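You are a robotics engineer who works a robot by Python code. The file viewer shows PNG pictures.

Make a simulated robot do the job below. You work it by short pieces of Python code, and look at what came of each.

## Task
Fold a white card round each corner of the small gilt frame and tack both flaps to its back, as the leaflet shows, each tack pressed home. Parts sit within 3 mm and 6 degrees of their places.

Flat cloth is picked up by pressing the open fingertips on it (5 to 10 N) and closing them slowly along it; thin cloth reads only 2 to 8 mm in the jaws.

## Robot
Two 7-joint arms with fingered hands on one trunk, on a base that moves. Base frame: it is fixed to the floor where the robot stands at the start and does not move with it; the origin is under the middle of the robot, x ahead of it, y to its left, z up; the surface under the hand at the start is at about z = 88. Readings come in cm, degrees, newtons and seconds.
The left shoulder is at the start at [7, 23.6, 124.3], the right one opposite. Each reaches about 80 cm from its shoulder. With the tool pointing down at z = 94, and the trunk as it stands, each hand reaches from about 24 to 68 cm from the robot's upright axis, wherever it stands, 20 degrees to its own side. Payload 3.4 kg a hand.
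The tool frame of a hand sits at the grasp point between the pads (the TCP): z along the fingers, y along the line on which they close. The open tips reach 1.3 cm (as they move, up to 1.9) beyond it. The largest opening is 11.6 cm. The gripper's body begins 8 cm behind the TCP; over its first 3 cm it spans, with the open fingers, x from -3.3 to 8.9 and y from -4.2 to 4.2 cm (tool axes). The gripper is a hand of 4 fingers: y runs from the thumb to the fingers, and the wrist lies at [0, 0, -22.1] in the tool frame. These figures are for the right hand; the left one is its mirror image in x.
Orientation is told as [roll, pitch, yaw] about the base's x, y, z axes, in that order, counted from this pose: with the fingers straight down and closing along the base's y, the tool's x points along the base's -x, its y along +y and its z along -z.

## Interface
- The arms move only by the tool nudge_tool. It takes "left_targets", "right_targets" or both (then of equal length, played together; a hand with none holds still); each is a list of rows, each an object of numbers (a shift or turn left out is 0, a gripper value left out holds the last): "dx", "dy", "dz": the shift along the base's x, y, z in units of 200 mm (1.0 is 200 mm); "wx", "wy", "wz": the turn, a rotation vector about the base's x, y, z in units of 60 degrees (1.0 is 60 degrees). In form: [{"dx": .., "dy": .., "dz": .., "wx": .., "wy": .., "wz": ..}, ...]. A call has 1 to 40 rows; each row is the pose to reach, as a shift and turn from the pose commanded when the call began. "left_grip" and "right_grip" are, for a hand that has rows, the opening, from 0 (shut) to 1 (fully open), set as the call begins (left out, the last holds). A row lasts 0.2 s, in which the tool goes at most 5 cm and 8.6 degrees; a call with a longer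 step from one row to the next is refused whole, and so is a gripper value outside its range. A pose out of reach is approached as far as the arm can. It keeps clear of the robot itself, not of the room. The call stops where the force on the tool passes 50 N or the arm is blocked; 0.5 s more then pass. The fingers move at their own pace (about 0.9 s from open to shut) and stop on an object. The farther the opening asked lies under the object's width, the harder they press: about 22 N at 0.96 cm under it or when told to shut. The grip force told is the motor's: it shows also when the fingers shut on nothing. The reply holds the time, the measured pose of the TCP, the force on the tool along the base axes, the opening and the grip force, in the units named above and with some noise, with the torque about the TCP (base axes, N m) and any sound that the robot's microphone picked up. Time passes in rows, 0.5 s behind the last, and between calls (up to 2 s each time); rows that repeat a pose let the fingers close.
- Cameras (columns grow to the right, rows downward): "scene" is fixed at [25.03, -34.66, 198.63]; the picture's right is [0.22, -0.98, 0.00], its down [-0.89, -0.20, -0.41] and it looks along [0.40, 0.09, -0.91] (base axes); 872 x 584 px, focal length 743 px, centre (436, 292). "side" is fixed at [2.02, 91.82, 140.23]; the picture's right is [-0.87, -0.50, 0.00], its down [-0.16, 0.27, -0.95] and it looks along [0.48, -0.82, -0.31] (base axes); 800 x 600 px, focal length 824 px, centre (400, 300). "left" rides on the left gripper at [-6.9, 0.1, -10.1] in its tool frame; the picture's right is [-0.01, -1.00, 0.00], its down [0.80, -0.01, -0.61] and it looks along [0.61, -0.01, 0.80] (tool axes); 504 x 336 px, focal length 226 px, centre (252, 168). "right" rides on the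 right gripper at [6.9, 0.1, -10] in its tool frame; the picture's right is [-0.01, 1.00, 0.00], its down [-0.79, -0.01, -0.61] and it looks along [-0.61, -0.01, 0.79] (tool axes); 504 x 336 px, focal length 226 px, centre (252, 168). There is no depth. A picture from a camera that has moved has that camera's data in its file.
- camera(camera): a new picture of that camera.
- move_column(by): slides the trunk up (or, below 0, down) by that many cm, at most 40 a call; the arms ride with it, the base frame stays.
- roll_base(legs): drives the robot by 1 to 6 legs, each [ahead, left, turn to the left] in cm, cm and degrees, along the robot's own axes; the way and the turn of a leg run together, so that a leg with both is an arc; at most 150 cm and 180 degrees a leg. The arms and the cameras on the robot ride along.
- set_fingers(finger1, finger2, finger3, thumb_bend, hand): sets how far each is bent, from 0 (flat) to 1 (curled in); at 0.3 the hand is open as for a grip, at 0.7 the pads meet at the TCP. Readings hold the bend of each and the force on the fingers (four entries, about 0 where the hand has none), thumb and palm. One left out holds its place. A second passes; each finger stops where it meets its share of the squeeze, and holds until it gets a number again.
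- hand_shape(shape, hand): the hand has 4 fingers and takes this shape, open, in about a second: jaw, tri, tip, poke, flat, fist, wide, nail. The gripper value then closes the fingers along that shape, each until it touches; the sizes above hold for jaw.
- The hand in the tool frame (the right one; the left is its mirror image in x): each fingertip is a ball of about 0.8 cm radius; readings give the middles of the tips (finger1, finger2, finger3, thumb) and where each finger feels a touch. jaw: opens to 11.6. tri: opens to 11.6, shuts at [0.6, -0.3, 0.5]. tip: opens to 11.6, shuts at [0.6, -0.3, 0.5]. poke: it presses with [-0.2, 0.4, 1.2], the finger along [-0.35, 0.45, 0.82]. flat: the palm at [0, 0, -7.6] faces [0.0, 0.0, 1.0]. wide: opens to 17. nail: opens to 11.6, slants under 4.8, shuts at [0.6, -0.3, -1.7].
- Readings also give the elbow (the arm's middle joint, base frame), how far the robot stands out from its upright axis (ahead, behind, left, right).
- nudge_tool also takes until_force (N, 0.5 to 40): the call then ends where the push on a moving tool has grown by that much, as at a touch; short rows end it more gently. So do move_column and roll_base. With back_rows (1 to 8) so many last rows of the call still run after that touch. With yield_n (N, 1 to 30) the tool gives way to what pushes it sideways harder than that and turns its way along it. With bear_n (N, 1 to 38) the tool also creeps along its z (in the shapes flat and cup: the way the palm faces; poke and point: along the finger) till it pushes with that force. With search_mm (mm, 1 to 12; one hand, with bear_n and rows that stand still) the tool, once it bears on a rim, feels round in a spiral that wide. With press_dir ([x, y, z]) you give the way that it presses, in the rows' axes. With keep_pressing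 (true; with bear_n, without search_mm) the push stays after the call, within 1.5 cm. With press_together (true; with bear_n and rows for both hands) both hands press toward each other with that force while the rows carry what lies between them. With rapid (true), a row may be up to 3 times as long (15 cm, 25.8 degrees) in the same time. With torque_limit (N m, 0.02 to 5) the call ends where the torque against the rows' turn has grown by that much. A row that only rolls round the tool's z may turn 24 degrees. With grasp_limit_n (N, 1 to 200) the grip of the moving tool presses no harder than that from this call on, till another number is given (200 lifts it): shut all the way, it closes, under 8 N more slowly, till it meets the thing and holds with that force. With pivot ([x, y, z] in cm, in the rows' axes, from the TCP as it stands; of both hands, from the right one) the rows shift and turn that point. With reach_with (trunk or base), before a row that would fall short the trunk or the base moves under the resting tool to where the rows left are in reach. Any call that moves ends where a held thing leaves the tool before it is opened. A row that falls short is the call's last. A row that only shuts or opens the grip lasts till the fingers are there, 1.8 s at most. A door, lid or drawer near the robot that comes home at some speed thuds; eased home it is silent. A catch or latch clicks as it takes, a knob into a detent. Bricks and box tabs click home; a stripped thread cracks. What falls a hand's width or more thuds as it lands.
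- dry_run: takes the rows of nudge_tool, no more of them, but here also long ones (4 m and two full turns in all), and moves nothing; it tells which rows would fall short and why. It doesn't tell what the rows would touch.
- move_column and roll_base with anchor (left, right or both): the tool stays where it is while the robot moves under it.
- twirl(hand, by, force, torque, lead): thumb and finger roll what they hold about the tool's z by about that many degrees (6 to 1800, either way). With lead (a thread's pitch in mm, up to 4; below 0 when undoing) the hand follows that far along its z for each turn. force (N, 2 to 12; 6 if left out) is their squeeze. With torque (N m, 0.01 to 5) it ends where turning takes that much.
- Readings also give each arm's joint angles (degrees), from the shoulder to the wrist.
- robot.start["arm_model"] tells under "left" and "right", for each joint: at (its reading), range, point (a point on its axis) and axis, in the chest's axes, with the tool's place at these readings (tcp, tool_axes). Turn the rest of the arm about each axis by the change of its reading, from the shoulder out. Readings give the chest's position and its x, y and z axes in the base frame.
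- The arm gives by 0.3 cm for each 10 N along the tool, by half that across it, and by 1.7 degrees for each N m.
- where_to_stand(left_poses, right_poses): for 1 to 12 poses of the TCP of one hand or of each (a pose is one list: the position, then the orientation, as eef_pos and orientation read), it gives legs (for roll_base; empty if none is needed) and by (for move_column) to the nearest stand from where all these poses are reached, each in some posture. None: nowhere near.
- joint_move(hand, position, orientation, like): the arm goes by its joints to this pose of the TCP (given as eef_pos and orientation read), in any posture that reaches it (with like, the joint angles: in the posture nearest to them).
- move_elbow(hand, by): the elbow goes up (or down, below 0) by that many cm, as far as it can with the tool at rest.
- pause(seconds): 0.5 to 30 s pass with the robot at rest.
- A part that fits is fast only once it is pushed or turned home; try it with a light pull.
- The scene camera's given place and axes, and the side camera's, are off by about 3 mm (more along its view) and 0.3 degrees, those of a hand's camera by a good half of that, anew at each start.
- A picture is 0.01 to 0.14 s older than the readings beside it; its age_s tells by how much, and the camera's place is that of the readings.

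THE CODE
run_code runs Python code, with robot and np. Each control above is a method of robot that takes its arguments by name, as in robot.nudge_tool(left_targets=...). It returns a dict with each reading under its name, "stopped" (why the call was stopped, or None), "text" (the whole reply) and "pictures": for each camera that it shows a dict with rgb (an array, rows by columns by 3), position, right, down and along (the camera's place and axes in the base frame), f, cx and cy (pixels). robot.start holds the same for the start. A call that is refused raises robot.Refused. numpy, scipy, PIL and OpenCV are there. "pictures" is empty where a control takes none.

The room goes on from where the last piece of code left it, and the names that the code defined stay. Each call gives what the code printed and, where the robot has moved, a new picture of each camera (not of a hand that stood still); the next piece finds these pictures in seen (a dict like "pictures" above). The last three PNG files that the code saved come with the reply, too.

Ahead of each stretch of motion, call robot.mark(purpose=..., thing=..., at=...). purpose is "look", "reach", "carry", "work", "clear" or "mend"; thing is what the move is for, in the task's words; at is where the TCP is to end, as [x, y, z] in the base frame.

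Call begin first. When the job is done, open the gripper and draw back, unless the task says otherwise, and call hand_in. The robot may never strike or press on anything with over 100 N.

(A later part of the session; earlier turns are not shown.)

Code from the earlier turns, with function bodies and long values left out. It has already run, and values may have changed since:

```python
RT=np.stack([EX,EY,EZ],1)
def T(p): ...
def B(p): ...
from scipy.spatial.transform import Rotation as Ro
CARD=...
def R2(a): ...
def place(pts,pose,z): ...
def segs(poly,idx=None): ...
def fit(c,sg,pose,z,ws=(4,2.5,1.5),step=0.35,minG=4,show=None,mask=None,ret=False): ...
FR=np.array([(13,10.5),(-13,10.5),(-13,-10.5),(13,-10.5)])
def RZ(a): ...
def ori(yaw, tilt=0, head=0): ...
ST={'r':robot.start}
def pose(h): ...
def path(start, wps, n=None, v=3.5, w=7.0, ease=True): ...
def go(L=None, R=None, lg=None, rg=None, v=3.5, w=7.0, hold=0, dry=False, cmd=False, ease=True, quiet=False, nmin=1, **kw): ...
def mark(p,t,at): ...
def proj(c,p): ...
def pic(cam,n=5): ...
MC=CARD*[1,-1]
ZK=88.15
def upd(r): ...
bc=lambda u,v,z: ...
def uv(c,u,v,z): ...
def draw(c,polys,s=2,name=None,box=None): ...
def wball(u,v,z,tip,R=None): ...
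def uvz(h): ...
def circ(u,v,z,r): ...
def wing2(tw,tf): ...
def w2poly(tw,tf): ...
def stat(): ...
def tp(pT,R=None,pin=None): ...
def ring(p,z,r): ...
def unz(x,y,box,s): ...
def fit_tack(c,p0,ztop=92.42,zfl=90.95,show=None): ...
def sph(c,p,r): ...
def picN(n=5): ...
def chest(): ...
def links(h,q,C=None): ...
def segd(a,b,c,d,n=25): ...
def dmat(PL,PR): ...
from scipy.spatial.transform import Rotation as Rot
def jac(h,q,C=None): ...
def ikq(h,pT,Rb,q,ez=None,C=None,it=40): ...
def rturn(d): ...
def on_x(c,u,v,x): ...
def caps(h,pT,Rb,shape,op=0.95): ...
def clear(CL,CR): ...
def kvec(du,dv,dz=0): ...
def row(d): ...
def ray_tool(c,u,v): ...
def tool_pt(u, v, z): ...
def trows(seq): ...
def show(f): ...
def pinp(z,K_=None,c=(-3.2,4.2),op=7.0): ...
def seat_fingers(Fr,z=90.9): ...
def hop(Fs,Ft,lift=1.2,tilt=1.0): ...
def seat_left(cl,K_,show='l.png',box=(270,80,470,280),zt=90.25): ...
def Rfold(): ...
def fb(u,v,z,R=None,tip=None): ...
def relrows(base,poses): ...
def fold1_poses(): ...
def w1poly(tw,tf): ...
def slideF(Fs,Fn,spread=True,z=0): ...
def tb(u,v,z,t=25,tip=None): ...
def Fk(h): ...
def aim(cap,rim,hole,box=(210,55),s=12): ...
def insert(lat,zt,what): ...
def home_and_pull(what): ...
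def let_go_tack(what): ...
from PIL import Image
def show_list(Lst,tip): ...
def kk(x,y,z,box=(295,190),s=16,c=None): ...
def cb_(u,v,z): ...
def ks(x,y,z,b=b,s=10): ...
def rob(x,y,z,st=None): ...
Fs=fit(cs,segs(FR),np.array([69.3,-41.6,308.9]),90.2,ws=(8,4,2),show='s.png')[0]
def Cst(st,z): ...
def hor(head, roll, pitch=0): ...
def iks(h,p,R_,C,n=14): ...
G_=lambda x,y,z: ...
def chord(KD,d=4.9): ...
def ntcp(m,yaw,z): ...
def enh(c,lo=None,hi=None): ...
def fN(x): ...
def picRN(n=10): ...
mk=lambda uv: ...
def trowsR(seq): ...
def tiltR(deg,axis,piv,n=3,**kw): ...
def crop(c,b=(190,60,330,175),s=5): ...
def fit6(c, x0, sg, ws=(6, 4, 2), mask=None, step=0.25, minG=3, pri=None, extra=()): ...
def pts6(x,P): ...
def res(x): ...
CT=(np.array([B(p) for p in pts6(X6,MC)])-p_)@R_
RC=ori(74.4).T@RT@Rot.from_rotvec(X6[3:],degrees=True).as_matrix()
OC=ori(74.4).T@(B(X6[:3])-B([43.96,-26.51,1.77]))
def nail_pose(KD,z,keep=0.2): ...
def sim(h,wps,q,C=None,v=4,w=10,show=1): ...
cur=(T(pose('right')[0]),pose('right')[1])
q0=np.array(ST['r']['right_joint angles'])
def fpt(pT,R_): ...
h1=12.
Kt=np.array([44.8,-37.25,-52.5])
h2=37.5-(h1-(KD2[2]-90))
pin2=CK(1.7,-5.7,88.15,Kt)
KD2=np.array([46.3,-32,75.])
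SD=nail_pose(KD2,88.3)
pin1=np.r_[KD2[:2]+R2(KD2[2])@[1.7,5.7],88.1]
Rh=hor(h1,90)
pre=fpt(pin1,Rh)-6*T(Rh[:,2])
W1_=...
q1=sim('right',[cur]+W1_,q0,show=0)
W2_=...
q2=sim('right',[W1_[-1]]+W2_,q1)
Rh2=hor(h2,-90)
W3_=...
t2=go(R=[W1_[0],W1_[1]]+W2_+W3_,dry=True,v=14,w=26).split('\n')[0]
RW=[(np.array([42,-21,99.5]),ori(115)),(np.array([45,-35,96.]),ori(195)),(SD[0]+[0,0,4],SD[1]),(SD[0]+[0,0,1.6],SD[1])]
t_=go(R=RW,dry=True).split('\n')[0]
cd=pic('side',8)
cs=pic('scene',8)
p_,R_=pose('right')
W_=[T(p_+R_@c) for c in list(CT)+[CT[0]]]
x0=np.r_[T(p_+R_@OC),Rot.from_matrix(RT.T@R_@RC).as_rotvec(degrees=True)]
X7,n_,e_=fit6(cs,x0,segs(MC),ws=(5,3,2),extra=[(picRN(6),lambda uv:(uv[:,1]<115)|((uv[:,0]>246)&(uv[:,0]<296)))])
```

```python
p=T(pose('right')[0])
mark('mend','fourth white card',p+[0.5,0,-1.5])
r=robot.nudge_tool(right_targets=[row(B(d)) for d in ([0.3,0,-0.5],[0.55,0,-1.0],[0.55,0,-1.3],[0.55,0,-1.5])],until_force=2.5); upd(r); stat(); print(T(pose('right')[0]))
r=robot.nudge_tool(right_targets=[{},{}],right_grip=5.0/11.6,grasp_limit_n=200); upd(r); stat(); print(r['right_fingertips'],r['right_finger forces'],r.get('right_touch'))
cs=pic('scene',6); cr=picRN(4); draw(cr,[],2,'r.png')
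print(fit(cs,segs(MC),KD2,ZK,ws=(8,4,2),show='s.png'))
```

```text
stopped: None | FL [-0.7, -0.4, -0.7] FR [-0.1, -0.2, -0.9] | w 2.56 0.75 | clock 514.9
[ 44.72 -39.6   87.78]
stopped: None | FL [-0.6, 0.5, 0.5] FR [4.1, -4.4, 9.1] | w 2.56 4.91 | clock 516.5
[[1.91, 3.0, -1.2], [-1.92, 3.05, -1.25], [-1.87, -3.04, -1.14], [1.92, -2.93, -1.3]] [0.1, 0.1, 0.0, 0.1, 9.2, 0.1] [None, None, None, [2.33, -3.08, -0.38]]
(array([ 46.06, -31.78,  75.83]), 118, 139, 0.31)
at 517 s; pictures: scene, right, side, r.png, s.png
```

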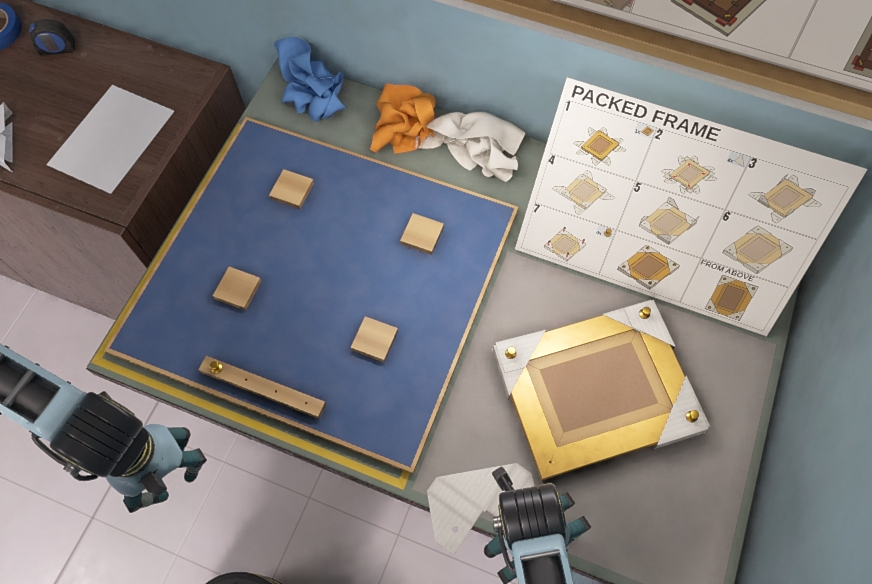

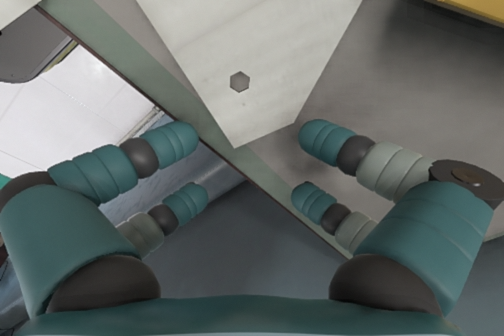

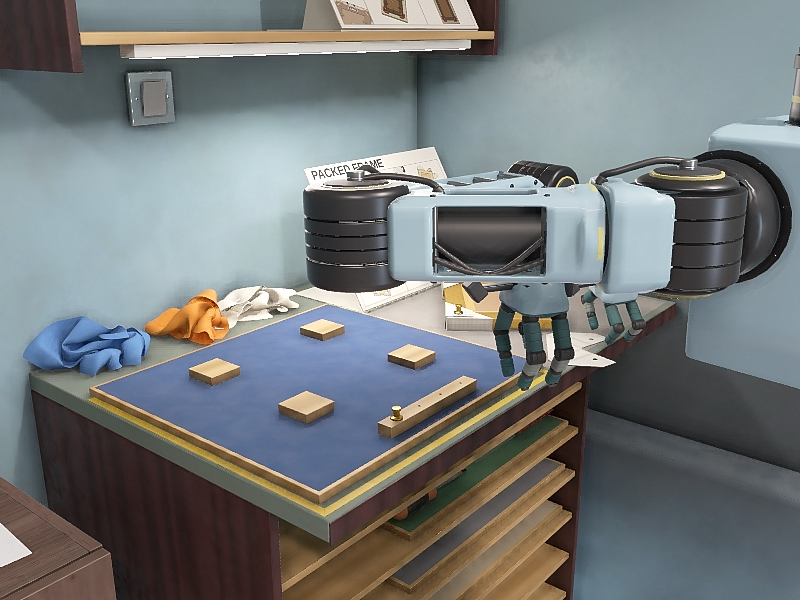

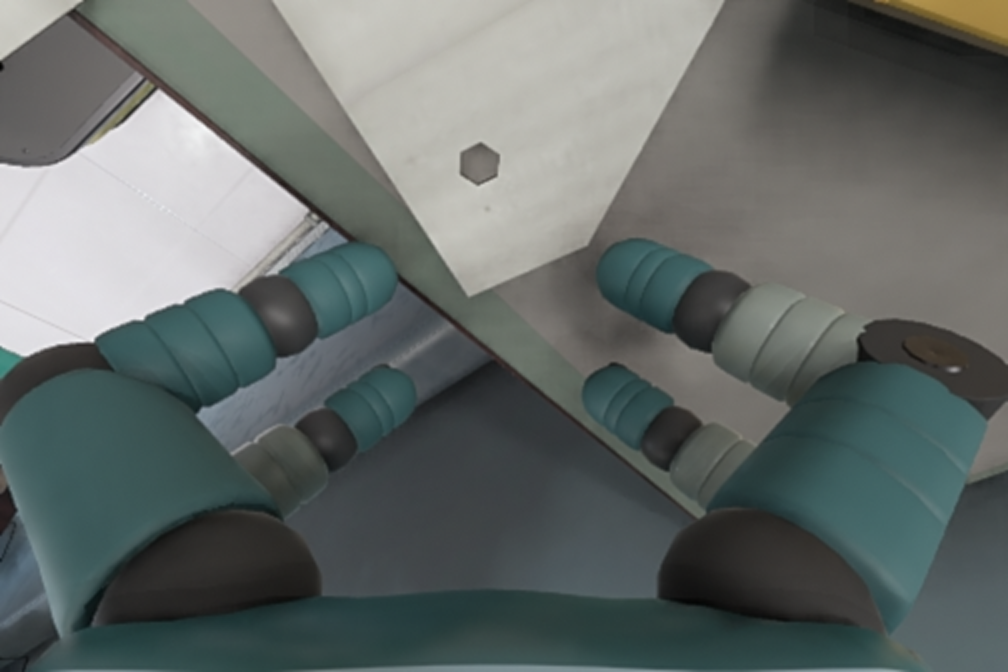

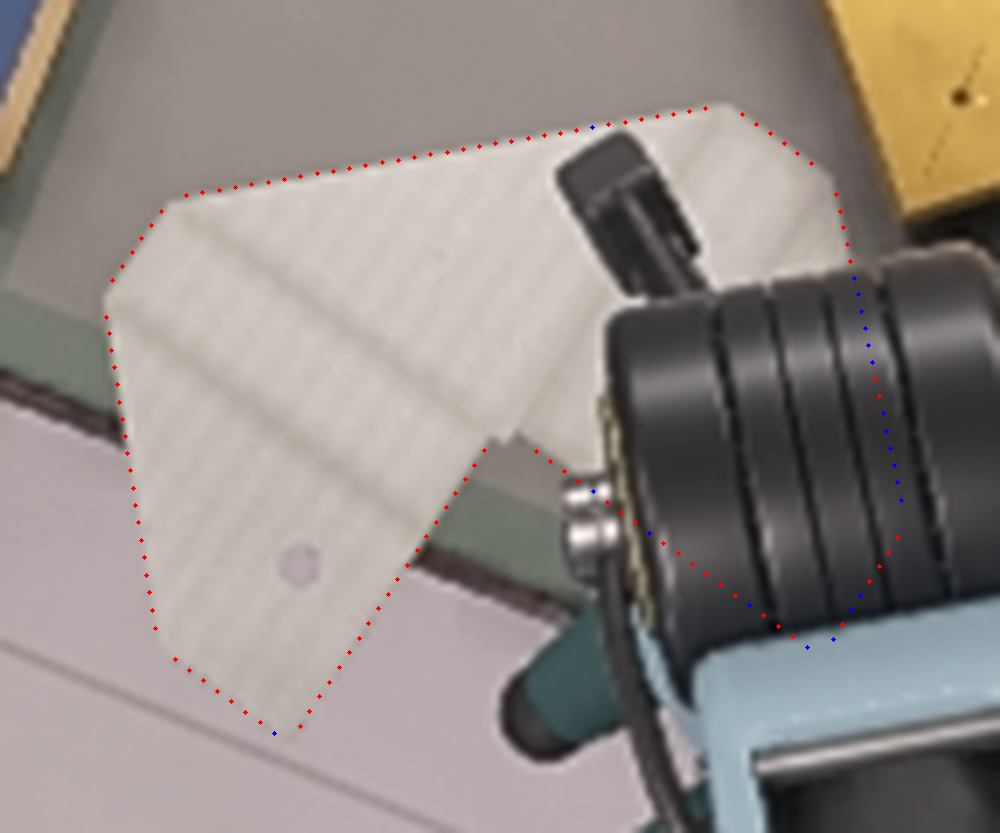

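```python
KD2=np.array([46.06,-31.78,75.83]); h1=12.
p=T(pose('right')[0])
mark('clear','fourth white card',p+[0,0,6])
go(R=[(p+[0.1,-0.1,2.0],None),(p+[-0.5,0.5,6.5],ori(222))],v=2.5,quiet=True); stat()
r=robot.hand_shape(shape='jaw',hand='right'); upd(r)
pin1=np.r_[KD2[:2]+R2(KD2[2])@[1.7,5.7],88.1]; Rh=hor(h1,90); pre=fpt(pin1,Rh)-5*T(Rh[:,2]); print(pin1,pre)
W2_=[(np.array([41,-32,98.]),hor(75,-95,-70)),(np.array([38,-24,98.]),hor(70,-155,-35)),(np.array([35,-26,93.]),hor(38,150,-5)),(pre,Rh)]
n_=path(pose('right'),[(B(p),R_) for p,R_ in W2_],None,3.5,8.3); print(n_)
print(go(R=W2_,dry=True,w=8.3))
cs=pic('scene',6); print(fit(cs,segs(MC),KD2,ZK,ws=(4,2)))
```

```text
stopped: None | FL [-0.7, -0.5, 0.9] FR [-0.4, -0.3, -1.0] | w 2.56 5.03 | clock 518.1
[ 40.95 -28.74  88.1 ] [ 36.01 -31.73  88.1 ]
36
right hand would fall short: row 24, 25, 26, 27, 28, 29, 30, 31, 32, 33, 34, 35, 36 (row 24: joint 4 at its end (1 is at the shoulder); short by 0.4 cm and 144.0 degrees; another posture of the arm reaches the last pose; with reach_with the robot looks for a place from which the rows are in reach)
right fingertips at the last pose, as now bent (base frame): [[31.0, -35.0, 94.6], [31.3, -38.8, 94.6], [31.4, -38.8, 81.8], [31.1, -35.0, 81.8]]
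(array([ 46.08, -31.79,  75.89]), 122, 139, 0.34)
at 519 s; pictures: scene, right, side
```

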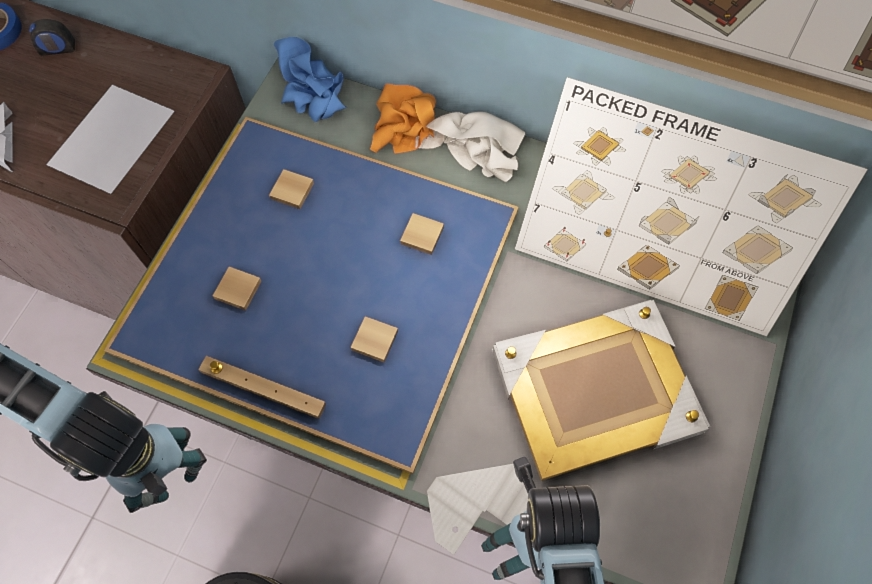

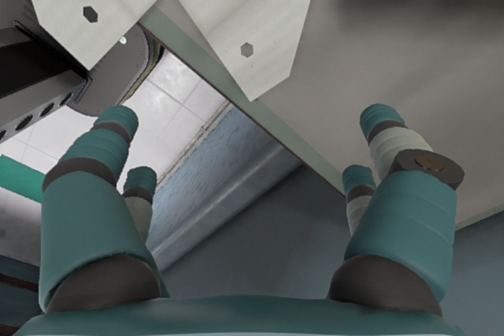

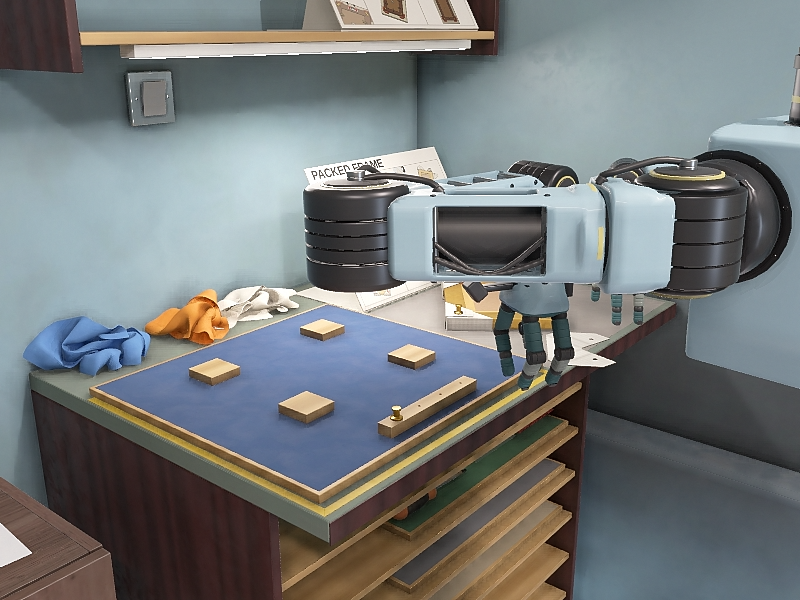

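```python
def rows(start,ps):
    out=[]; prev=np.zeros(3)
    for p,R in ps:
        d=(p-start[0])/20; w=np.degrees(Ro.from_matrix(R@start[1].T).as_rotvec()); n=np.linalg.norm(w)
        if n>90:
            w2=w-360*w/n
            if np.linalg.norm(w2-prev)<np.linalg.norm(w-prev): w=w2
        prev=w; w=w/60
        out.append(dict(dx=float(d[0]),dy=float(d[1]),dz=float(d[2]),wx=float(w[0]),wy=float(w[1]),wz=float(w[2])))
    return out
ps=path(pose('right'),[(B(p),R_) for p,R_ in W2_],36,3.5,8.3); rw=rows(pose('right'),ps)
Wv=np.array([[r_['wx'],r_['wy'],r_['wz']] for r_ in rw])*60; print(np.linalg.norm(Wv,axis=1).round(),np.linalg.norm(np.diff(Wv,axis=0),axis=1).round(1))
print(go(R=W2_,dry=True,w=8.3))
for k in (2,3): print(k,go(R=W2_[:k],dry=True,w=8.3).split('\n')[0])
```

```text
[  2.   9.  17.  25.  33.  42.  50.  58.  66.  74.  81.  89.  97. 105. 113. 121. 129. 136. 144. 152. 159. 167. 174. 182. 190. 197. 205. 211. 218.
 225. 231. 237. 243. 249. 254. 255.] [ 6.2  8.2  8.2  8.2  8.2  8.2  8.2  8.1  8.3  8.3  8.3  8.3  8.4  8.4  8.4  8.4  8.4  8.7  8.7  8.8  8.9  8.9  9.   9.2  9.3  9.5 11.2 11.8 12.3
 13.  13.7 14.7 15.7 12.6  5.3]
every row is in reach
right fingertips at the last pose, as now bent (base frame): [[31.0, -35.0, 94.6], [31.3, -38.8, 94.6], [31.4, -38.8, 81.8], [31.1, -35.0, 81.8]]
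2 every row is in reach
3 every row is in reach
at 519 s; pictures: scene, side
```

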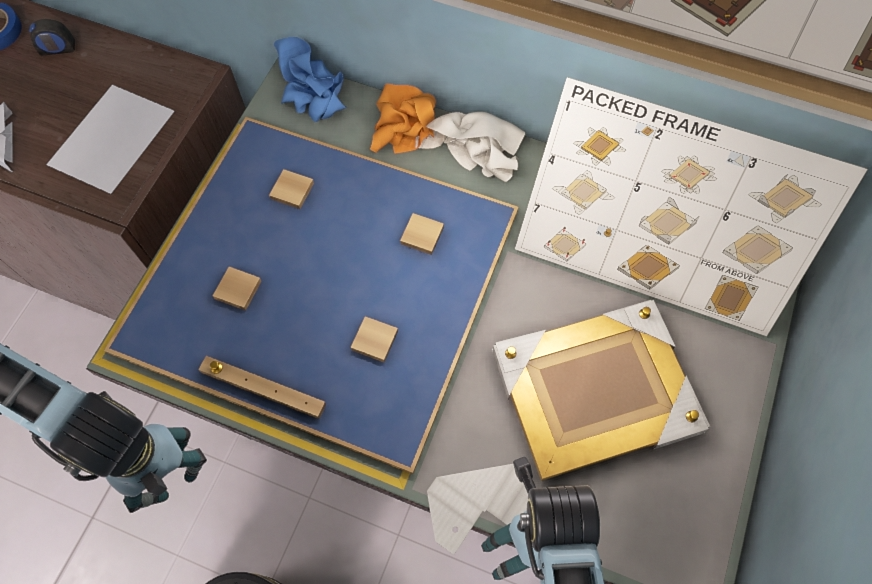

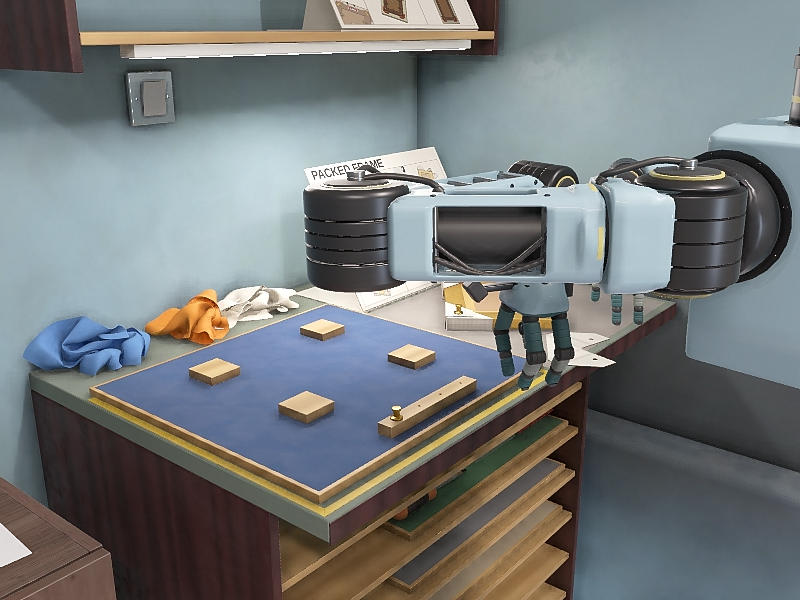

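```python
import inspect
print(W2_)
stat()
```

```text
[(array([ 41., -32.,  98.]), array([[ 0.88, -0.46,  0.14],
       [-0.48, -0.82,  0.31],
       [-0.03, -0.34, -0.94]])), (array([ 38., -24.,  98.]), array([[ 0.12, -0.91,  0.39],
       [-0.66,  0.22,  0.72],
       [-0.74, -0.35, -0.57]])), (array([ 35., -26.,  93.]), array([[-0.31, -0.39,  0.87],
       [ 0.4 ,  0.78,  0.49],
       [-0.86,  0.5 , -0.09]])), (array([ 36.01, -31.73,  88.1 ]), array([[-0.06,  0.  ,  1.  ],
       [ 1.  , -0.  ,  0.06],
       [ 0.  ,  1.  ,  0.  ]]))]
stopped: None | FL [-0.1, 0.4, 0.3] FR [-0.2, -0.6, 0.0] | w 2.56 11.26 | clock 519.0
at 519 s; pictures: none, as the robot has not moved
```

```python
cs=pic('scene');cd=pic('side')
Image.fromarray(cs['rgb']).resize((1308,876),Image.LANCZOS).save('a.png');Image.fromarray(cd['rgb']).resize((1200,900),Image.LANCZOS).save('b.png')
print(CARD);print(MC);print(KD2,Fs,Kt,pin1,pin2,h2)
print(ST['r']['text'])
for k in ['code%d'%i for i in range(200,260)]:
    import linecache
    if k in linecache.cache: last=k
print(last)
```

```text
[[ 0.16  8.67]
 [-2.48  8.67]
 [-7.5   3.62]
 [-7.5   0.38]
 [ 0.1   0.38]
 [ 0.39  0.1 ]
 [ 0.39 -7.32]
 [ 3.64 -7.32]
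 [ 8.68 -2.28]
 [ 8.68  0.15]]
[[ 0.16 -8.67]
 [-2.48 -8.67]
 [-7.5  -3.62]
 [-7.5  -0.38]
 [ 0.1  -0.38]
 [ 0.39 -0.1 ]
 [ 0.39  7.32]
 [ 3.64  7.32]
 [ 8.68  2.28]
 [ 8.68 -0.15]]
[ 46.06 -31.78  75.83] [ 69.6  -41.45 308.57] [ 44.8  -37.25 -52.5 ] [ 40.95 -28.74  88.1 ] [ 41.31 -42.07  88.15] 10.5
clock: 519.0
left_eef_pos: [34.92, 3.38, 100.43]
left_orientation: [-0.2, -0.2, 49.7]
left_wrist_force: [-0.1, 0.4, 0.3]
left_torque: [0.0, 0.01, 0.0]
left_gripper_width: 2.56
left_finger_force: 0.0
left_shape: jaw
left_bend: [0.62, 0.61, 0.62, 0.61]
left_finger forces: [0.0, 0.1, 0.0, 0.0, 0.0, 0.0]
left_fingertips: [[-1.89, 1.99, 0.5], [1.9, 2.16, 0.41], [1.91, -2.0, 0.34], [-1.84, -1.95, 0.4]]
left_joint angles: [88.4, 46.2, -91.6, 136.9, -93.1, 89.1, 65.3]
left_elbow: [39.67, 33.38, 123.3]
right_eef_pos: [37.77, -45.43, 94.25]
right_orientation: [-0.1, -0.3, -146.4]
right_wrist_force: [-0.2, -0.6, 0.0]
right_torque: [-0.02, 0.02, -0.02]
right_gripper_width: 11.26
right_finger_force: 0.1
right_shape: jaw
right_bend: [0.31, 0.31, 0.31, 0.31]
right_finger forces: [0.0, 0.1, 0.1, 0.0, 0.0, 0.0]
right_fingertips: [[1.92, 6.39, 0.34], [-1.84, 6.33, 0.52], [-1.88, -6.39, 0.53], [1.86, -6.39, 0.49]]
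right_joint angles: [68.0, 69.4, -76.8, 100.3, -99.0, 84.4, -107.9]
right_elbow: [8.05, -50.77, 120.49]
trunk travel left (down, up): [-74.9, 19.1]
robot x, y, heading: [2.15, 0.71, -14.8]
stands out: [53.5, 26.3, 47.4, 54.9]
chest position: [2.39, 0.52, 124.12]
chest axes: [[0.9668, -0.2554, -0.0024], [0.2554, 0.9668, 0.0007], [0.0021, -0.0013, 1.0]]
code229
at 519 s; pictures: a.png, b.png
```

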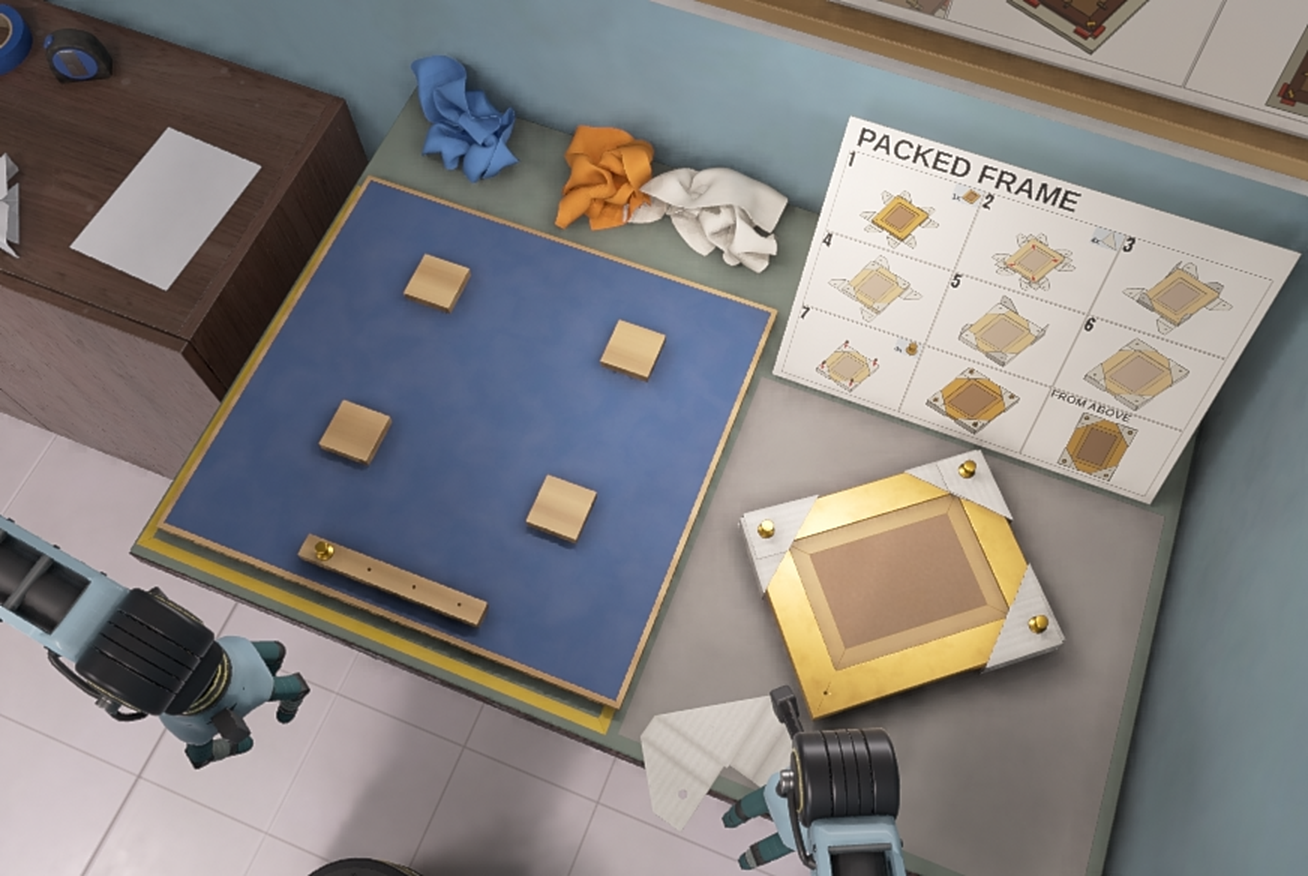

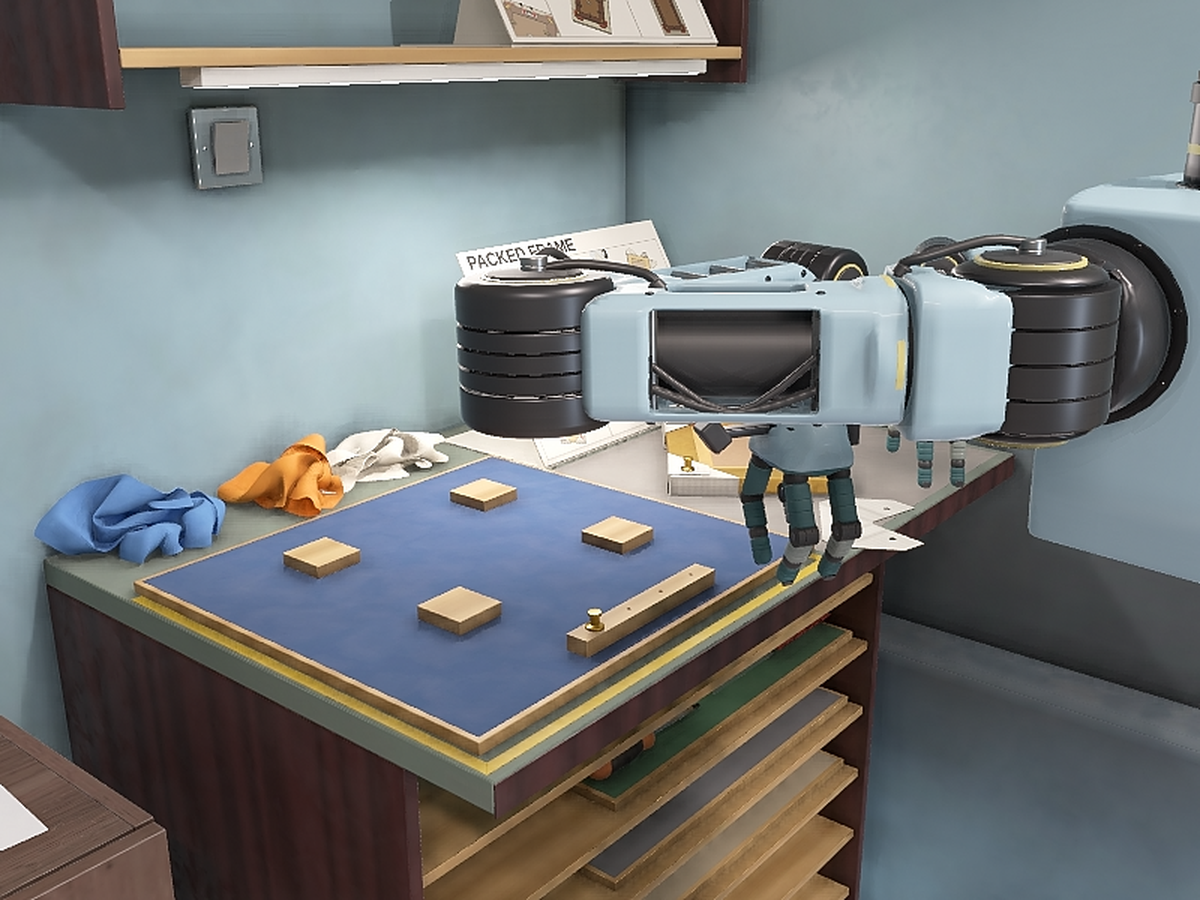

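```python
t_=go(R=W2_[:2],dry=True,w=8.0).split('\n')[0]; print(t_)
if t_.startswith('every'):
    mark('mend','fourth white card',pre)
    go(R=W2_[:2],rg=3.2,w=8.0,quiet=True,ease=False); stat(); print(ST['r']['right_joint angles'],T(np.array(ST['r']['right_elbow'])))
    t_=go(R=W2_[2:],dry=True,w=7.5).split('\n')[0]; print(t_)
    if t_.startswith('every') and not ST['r']['stopped']:
        go(R=W2_[2:],w=7.5,quiet=True); stat(); print(ST['r']['right_joint angles'],T(np.array(ST['r']['right_elbow'])),T(pose('right')[0]))
```

```text
every row is in reach
stopped: None | FL [0.2, -0.2, -0.1] FR [0.0, 0.1, 0.0] | w 2.56 3.21 | clock 523.1
[49.5, 91.6, -75.7, 120.8, -41.6, 40.3, -19.1] [  5.25 -50.6  123.36]
every row is in reach
stopped: None | FL [0.4, -0.5, 0.5] FR [0.5, -0.1, -0.5] | w 2.56 3.21 | clock 528.0
[30.7, 74.6, -108.9, 107.6, 85.3, 72.6, -29.0] [  7.93 -48.93 114.88] [ 36.03 -31.64  88.04]
at 528 s; pictures: scene, right, side
```

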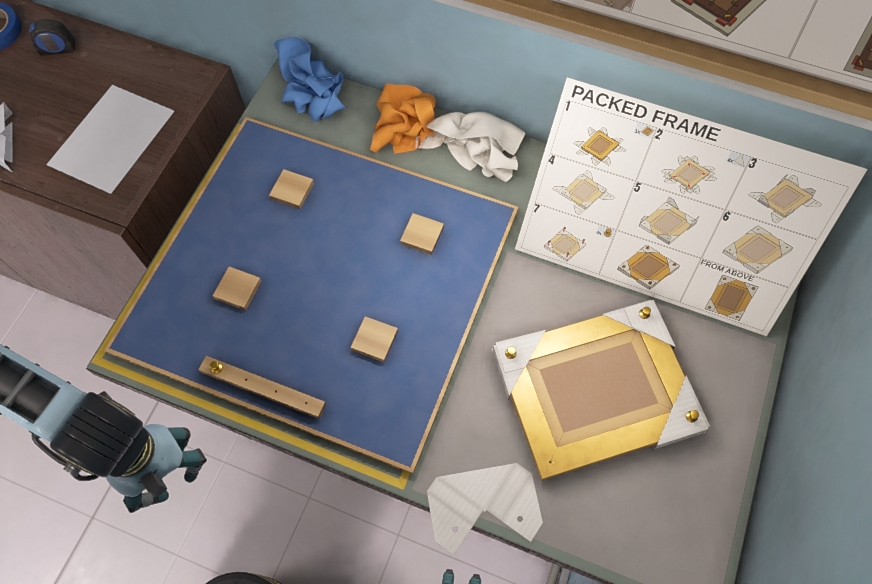

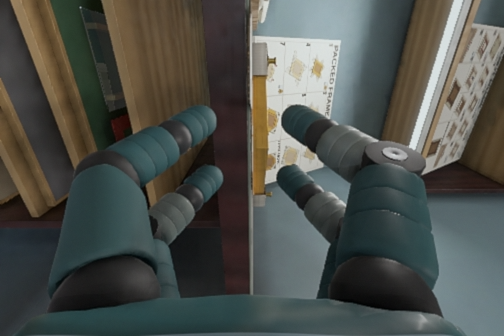

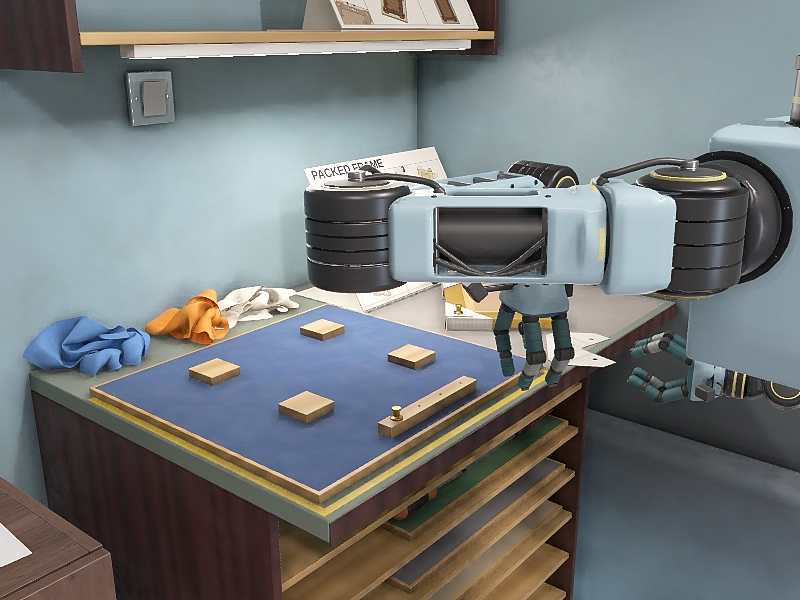

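```python
cs=pic('scene',8); KD2=fit(cs,segs(MC),KD2,ZK,ws=(4,2))[0]; print(KD2)
cr=picRN(8)
P=np.c_[(R2(KD2[2])@MC.T).T+KD2[:2],np.full(len(MC),ZK)]
print(P.round(1))
draw(cr,[],5,'r.png',(170,40,340,240))
print(proj(cr,np.array([B(p) for p in P])).round(1))
pin1=np.r_[KD2[:2]+R2(KD2[2])@[1.7,5.7],88.1]
W3_=[(fpt(pin1,Rh),Rh),(fpt(pin1,Rh)+[0.5,0,6],Rh),(np.array([42,-33,98.5]),hor(h1,45)),(np.array([42,-36,99.5]),hor(h1,0)),(np.array([42,-38,98.5]),hor(h2,-45)),(fpt(pin2,Rh2)+[0.3,0,6],Rh2),(fpt(pin2,Rh2),Rh2),(fpt(pin2,Rh2)+[-6,-1,0],Rh2)]
print(go(R=W3_,dry=True,v=5,w=8.3))
print(fpt(pin1,Rh),fpt(pin2,Rh2))
```

```text
[ 46.08 -31.8   76.36]
[[ 54.5 -33.7  88.2]
 [ 53.9 -36.3  88.2]
 [ 47.8 -39.9  88.2]
 [ 44.7 -39.2  88.2]
 [ 46.5 -31.8  88.2]
 [ 46.3 -31.4  88.2]
 [ 39.1 -29.7  88.2]
 [ 39.8 -26.5  88.2]
 [ 45.9 -22.8  88.2]
 [ 48.3 -23.4  88.2]]
[[251.6 113.3]
 [251.7 133.8]
 [251.3 180.3]
 [250.9 188.8]
 [250.6 111.7]
 [250.5 108.3]
 [248.5 102.5]
 [248.2  44. ]
 [249.5  -7.6]
 [250.1   8. ]]
every row is in reach
right fingertips at the last pose, as now bent (base frame): [[28.3, -47.9, 85.7], [28.2, -44.1, 85.7], [28.2, -44.1, 90.5], [28.3, -47.9, 90.5]]
[ 40.9  -30.76  88.1 ] [ 40.52 -40.28  88.15]
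at 528 s; pictures: scene, side, r.png
```

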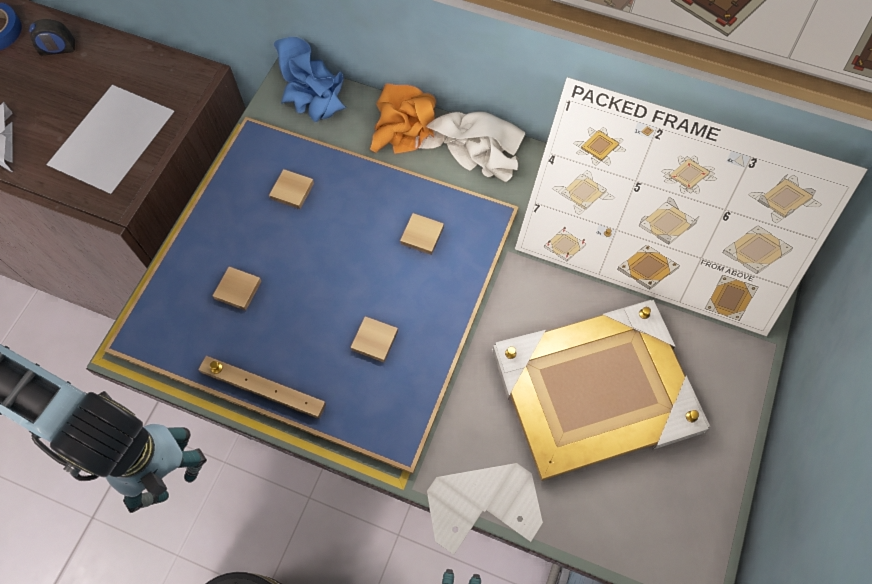

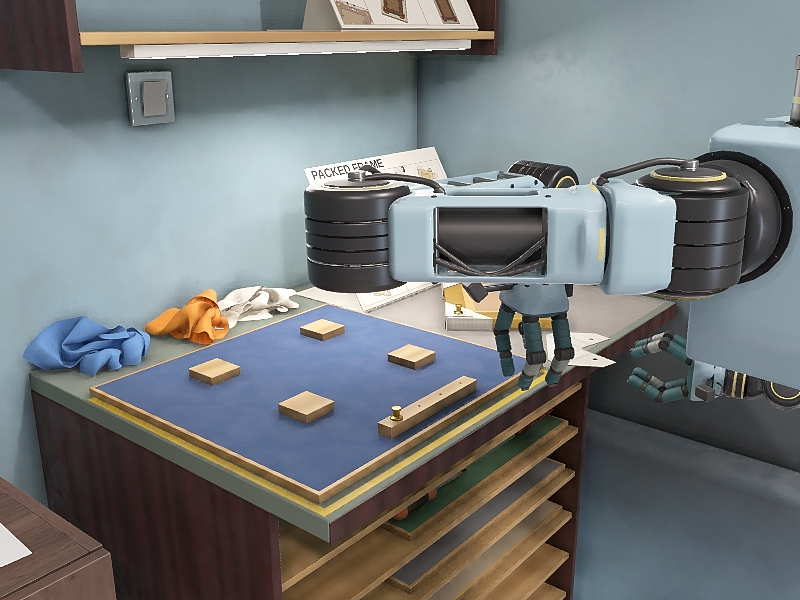

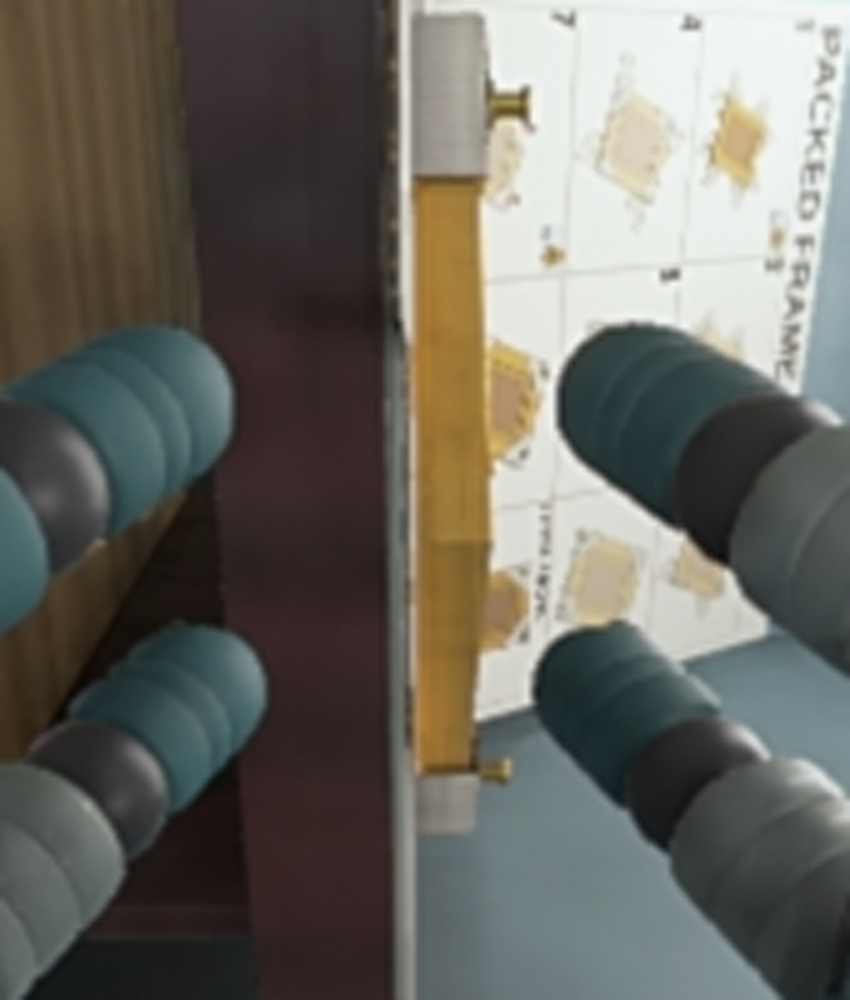

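```python
g1=fpt(pin1,Rh)+[0.15,0.05,0.03]
mark('mend','fourth white card',g1)
go(R=[(g1,Rh)],rg=1.8,v=2.5,quiet=True,until_force=4); stat(); print(T(pose('right')[0]))
if not ST['r']['stopped']:
    r=robot.nudge_tool(right_targets=[{}],right_grip=0.0,grasp_limit_n=15); upd(r); stat(); print(r['right_fingertips'],r['right_finger forces'],[ (k,r[k]) for k in r if 'touch' in k])
cs=pic('scene',6); print(fit(cs,segs(MC),KD2,ZK,ws=(6,4,2)))
```

```text
stopped: None | FL [0.1, -0.3, 0.2] FR [-0.2, 0.0, -0.4] | w 2.56 1.74 | clock 530.5
[ 41.01 -30.77  88.15]
stopped: None | FL [-0.7, -0.2, -0.7] FR [0.4, -0.2, -1.0] | w 2.56 0.0 | clock 532.0
[[1.83, 0.63, 0.4], [-1.83, 0.42, 0.42], [-1.91, -0.44, 0.46], [1.96, -0.52, 0.41]] [13.3, 0.0, 0.0, 0.1, 13.4, 0.0] [('right_touch', [[1.9, 0.12, 0.39], None, None, [1.94, -0.01, 0.37]])]
(array([ 46.  , -31.82,  76.56]), 137, 139, 0.19)
at 532 s; pictures: scene, right, side
```

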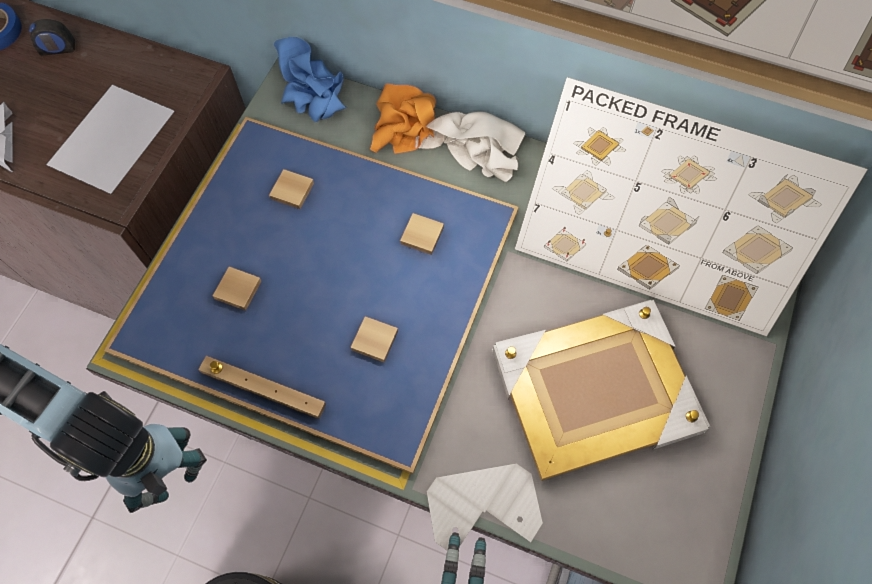

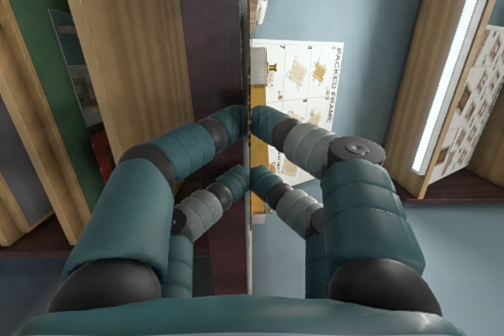

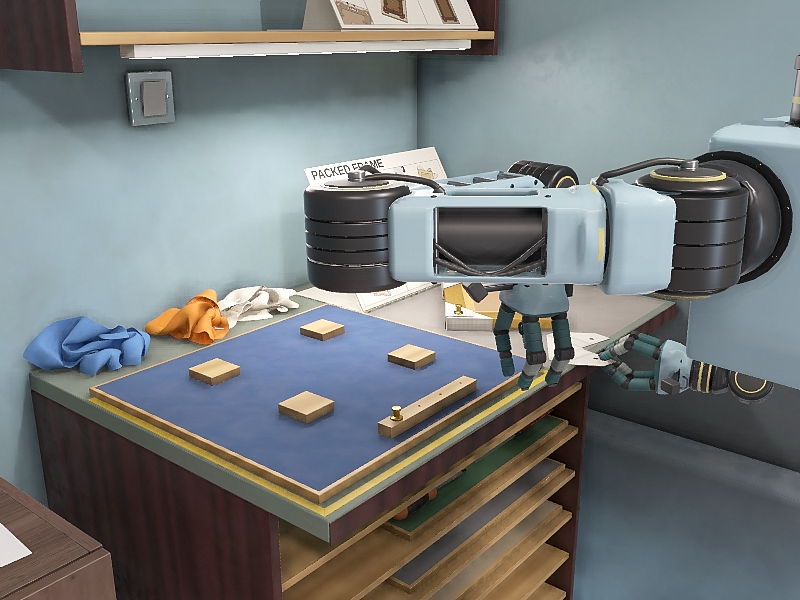

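```python
KD2=np.array([46.0,-31.82,76.56])
p_,R_=pose('right'); P=np.c_[(R2(KD2[2])@MC.T).T+KD2[:2],np.full(len(MC),ZK)]
CTf=np.array([R_.T@(B(p)-p_) for p in P]); print(CTf.round(1))
OCf=R_.T@(B(np.r_[KD2[:2],ZK])-p_); RCf=R_.T@RT@RZ(KD2[2])
W3_=[(g1+[0.5,0,6],Rh),(np.array([42,-33,99.]),hor(h1,45)),(np.array([42,-36,100.5]),hor(h1,0)),(np.array([42,-38,99.]),hor(h2,-45)),(fpt(pin2,Rh2)+[0.3,0,6],Rh2)]
ps=path(pose('right'),[(B(p),R) for p,R in W3_],None,3.5,7); 
ps=path(pose('right'),[(B(p),R) for p,R in W3_],ps,3.5,7)
for p,R in ps[::2]:
    W_=np.array([T(p+R@c) for c in CTf]); k=W_[:,2].argmin(); print(T(p).round(1),W_[k].round(1),W_[:,0].max().round(1))
print(len(ps))
Wf=np.array([fpt(pin2,Rh2)+T(Rh2@c) for c in CTf]); print(Wf.round(1)); print(T(B(fpt(pin2,Rh2))+Rh2@OCf))
print(place(FR,Fs,90.2) if False else (R2(Fs[2])@np.array(FR).T).T+Fs[:2])
```

```text
[[ -5.6  -0.   12.6]
 [ -8.   -0.   11.5]
 [-10.4  -0.    4.8]
 [ -9.    0.    1.8]
 [ -2.1  -0.    5.1]
 [ -1.8  -0.    4.9]
 [  1.4  -0.   -1.8]
 [  4.3  -0.   -0.4]
 [  6.8  -0.    6.3]
 [  5.7  -0.    8.5]]
[ 41.1 -30.7  89.2] [ 48.3 -23.4  89.2] 54.6
[ 41.6 -30.8  94.3] [ 48.4 -40.   94. ] 55.0
[ 41.7 -31.5  95.8] [ 48.4 -40.3  93. ] 55.1
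[ 41.8 -32.2  97.3] [ 48.4 -40.1  92.2] 55.2
[ 42.  -32.9  98.8] [ 48.2 -39.3  91.7] 55.1
[ 42.  -33.8  99.4] [ 47.8 -38.4  90.7] 54.9
[ 42.  -34.7  99.8] [ 47.4 -37.1  90. ] 54.7
[ 42.  -35.6 100.3] [ 46.9 -35.7  90. ] 54.4
[ 42.  -36.3 100.2] [ 46.4 -34.   89.9] 54.2
[ 42.  -36.9  99.8] [ 45.9 -32.3  90.1] 54.0
[ 42.  -37.6  99.3] [ 45.6 -30.8  90.8] 53.8
[ 41.9 -38.2  98.6] [ 45.2 -29.6  91.7] 53.5
[ 41.5 -38.9  97.1] [ 44.5 -29.   92.3] 53.0
[ 41.2 -39.6  95.7] [ 44.  -28.8  93.1] 52.6
[ 40.9 -40.2  94.4] [ 43.7 -29.1  94. ] 52.2
30
[[ 51.9 -32.5  88.2]
 [ 50.3 -30.3  88.2]
 [ 43.3 -29.2  88.2]
 [ 40.7 -31.1  88.1]
 [ 45.1 -37.3  88.2]
 [ 45.  -37.6  88.2]
 [ 39.  -42.   88.2]
 [ 40.9 -44.6  88.2]
 [ 48.  -45.8  88.2]
 [ 49.9 -44.4  88.2]]
[ 44.74 -37.39  88.16]
[[ 85.91 -45.07]
 [ 69.7  -24.74]
 [ 53.28 -37.83]
 [ 69.49 -58.16]]
at 532 s; pictures: none, as the robot has not moved
```

```python
mark('mend','fourth white card',W3_[0][0])
go(R=W3_[:1],v=2.0,quiet=True); stat(); r=ST['r']; print(r['right_finger forces'],r.get('right_touch'))
cd=pic('side',6); cs=pic('scene',6); p_,R_=pose('right'); W_=[T(p_+R_@c) for c in list(CTf)+[CTf[0]]]
draw(cd,[(W_,(255,0,0))],7,'d.png',(510,270,680,380))
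x0=np.r_[T(p_+R_@OCf),Rot.from_matrix(RT.T@R_@RCf).as_rotvec(degrees=True)]; print(x0.round(2))
X7,n_,e_=fit6(cs,x0,segs(MC),ws=(5,3,2)); print(X7.round(2),n_,e_)
```

```text
stopped: None | FL [-0.1, 0.8, 0.4] FR [-0.1, 1.0, 0.0] | w 2.56 0.0 | clock 533.6
[14.0, 0.0, 0.1, 0.0, 13.9, 0.1] [[1.92, 0.06, 0.49], None, None, [1.84, -0.05, 0.44]]
[ 46.54 -31.74  94.1   -0.34   0.29  77.06]
[ 46.59 -31.79  94.27  -0.45   2.8   76.63] [189] 0.1
at 534 s; pictures: scene, right, side, d.png
```

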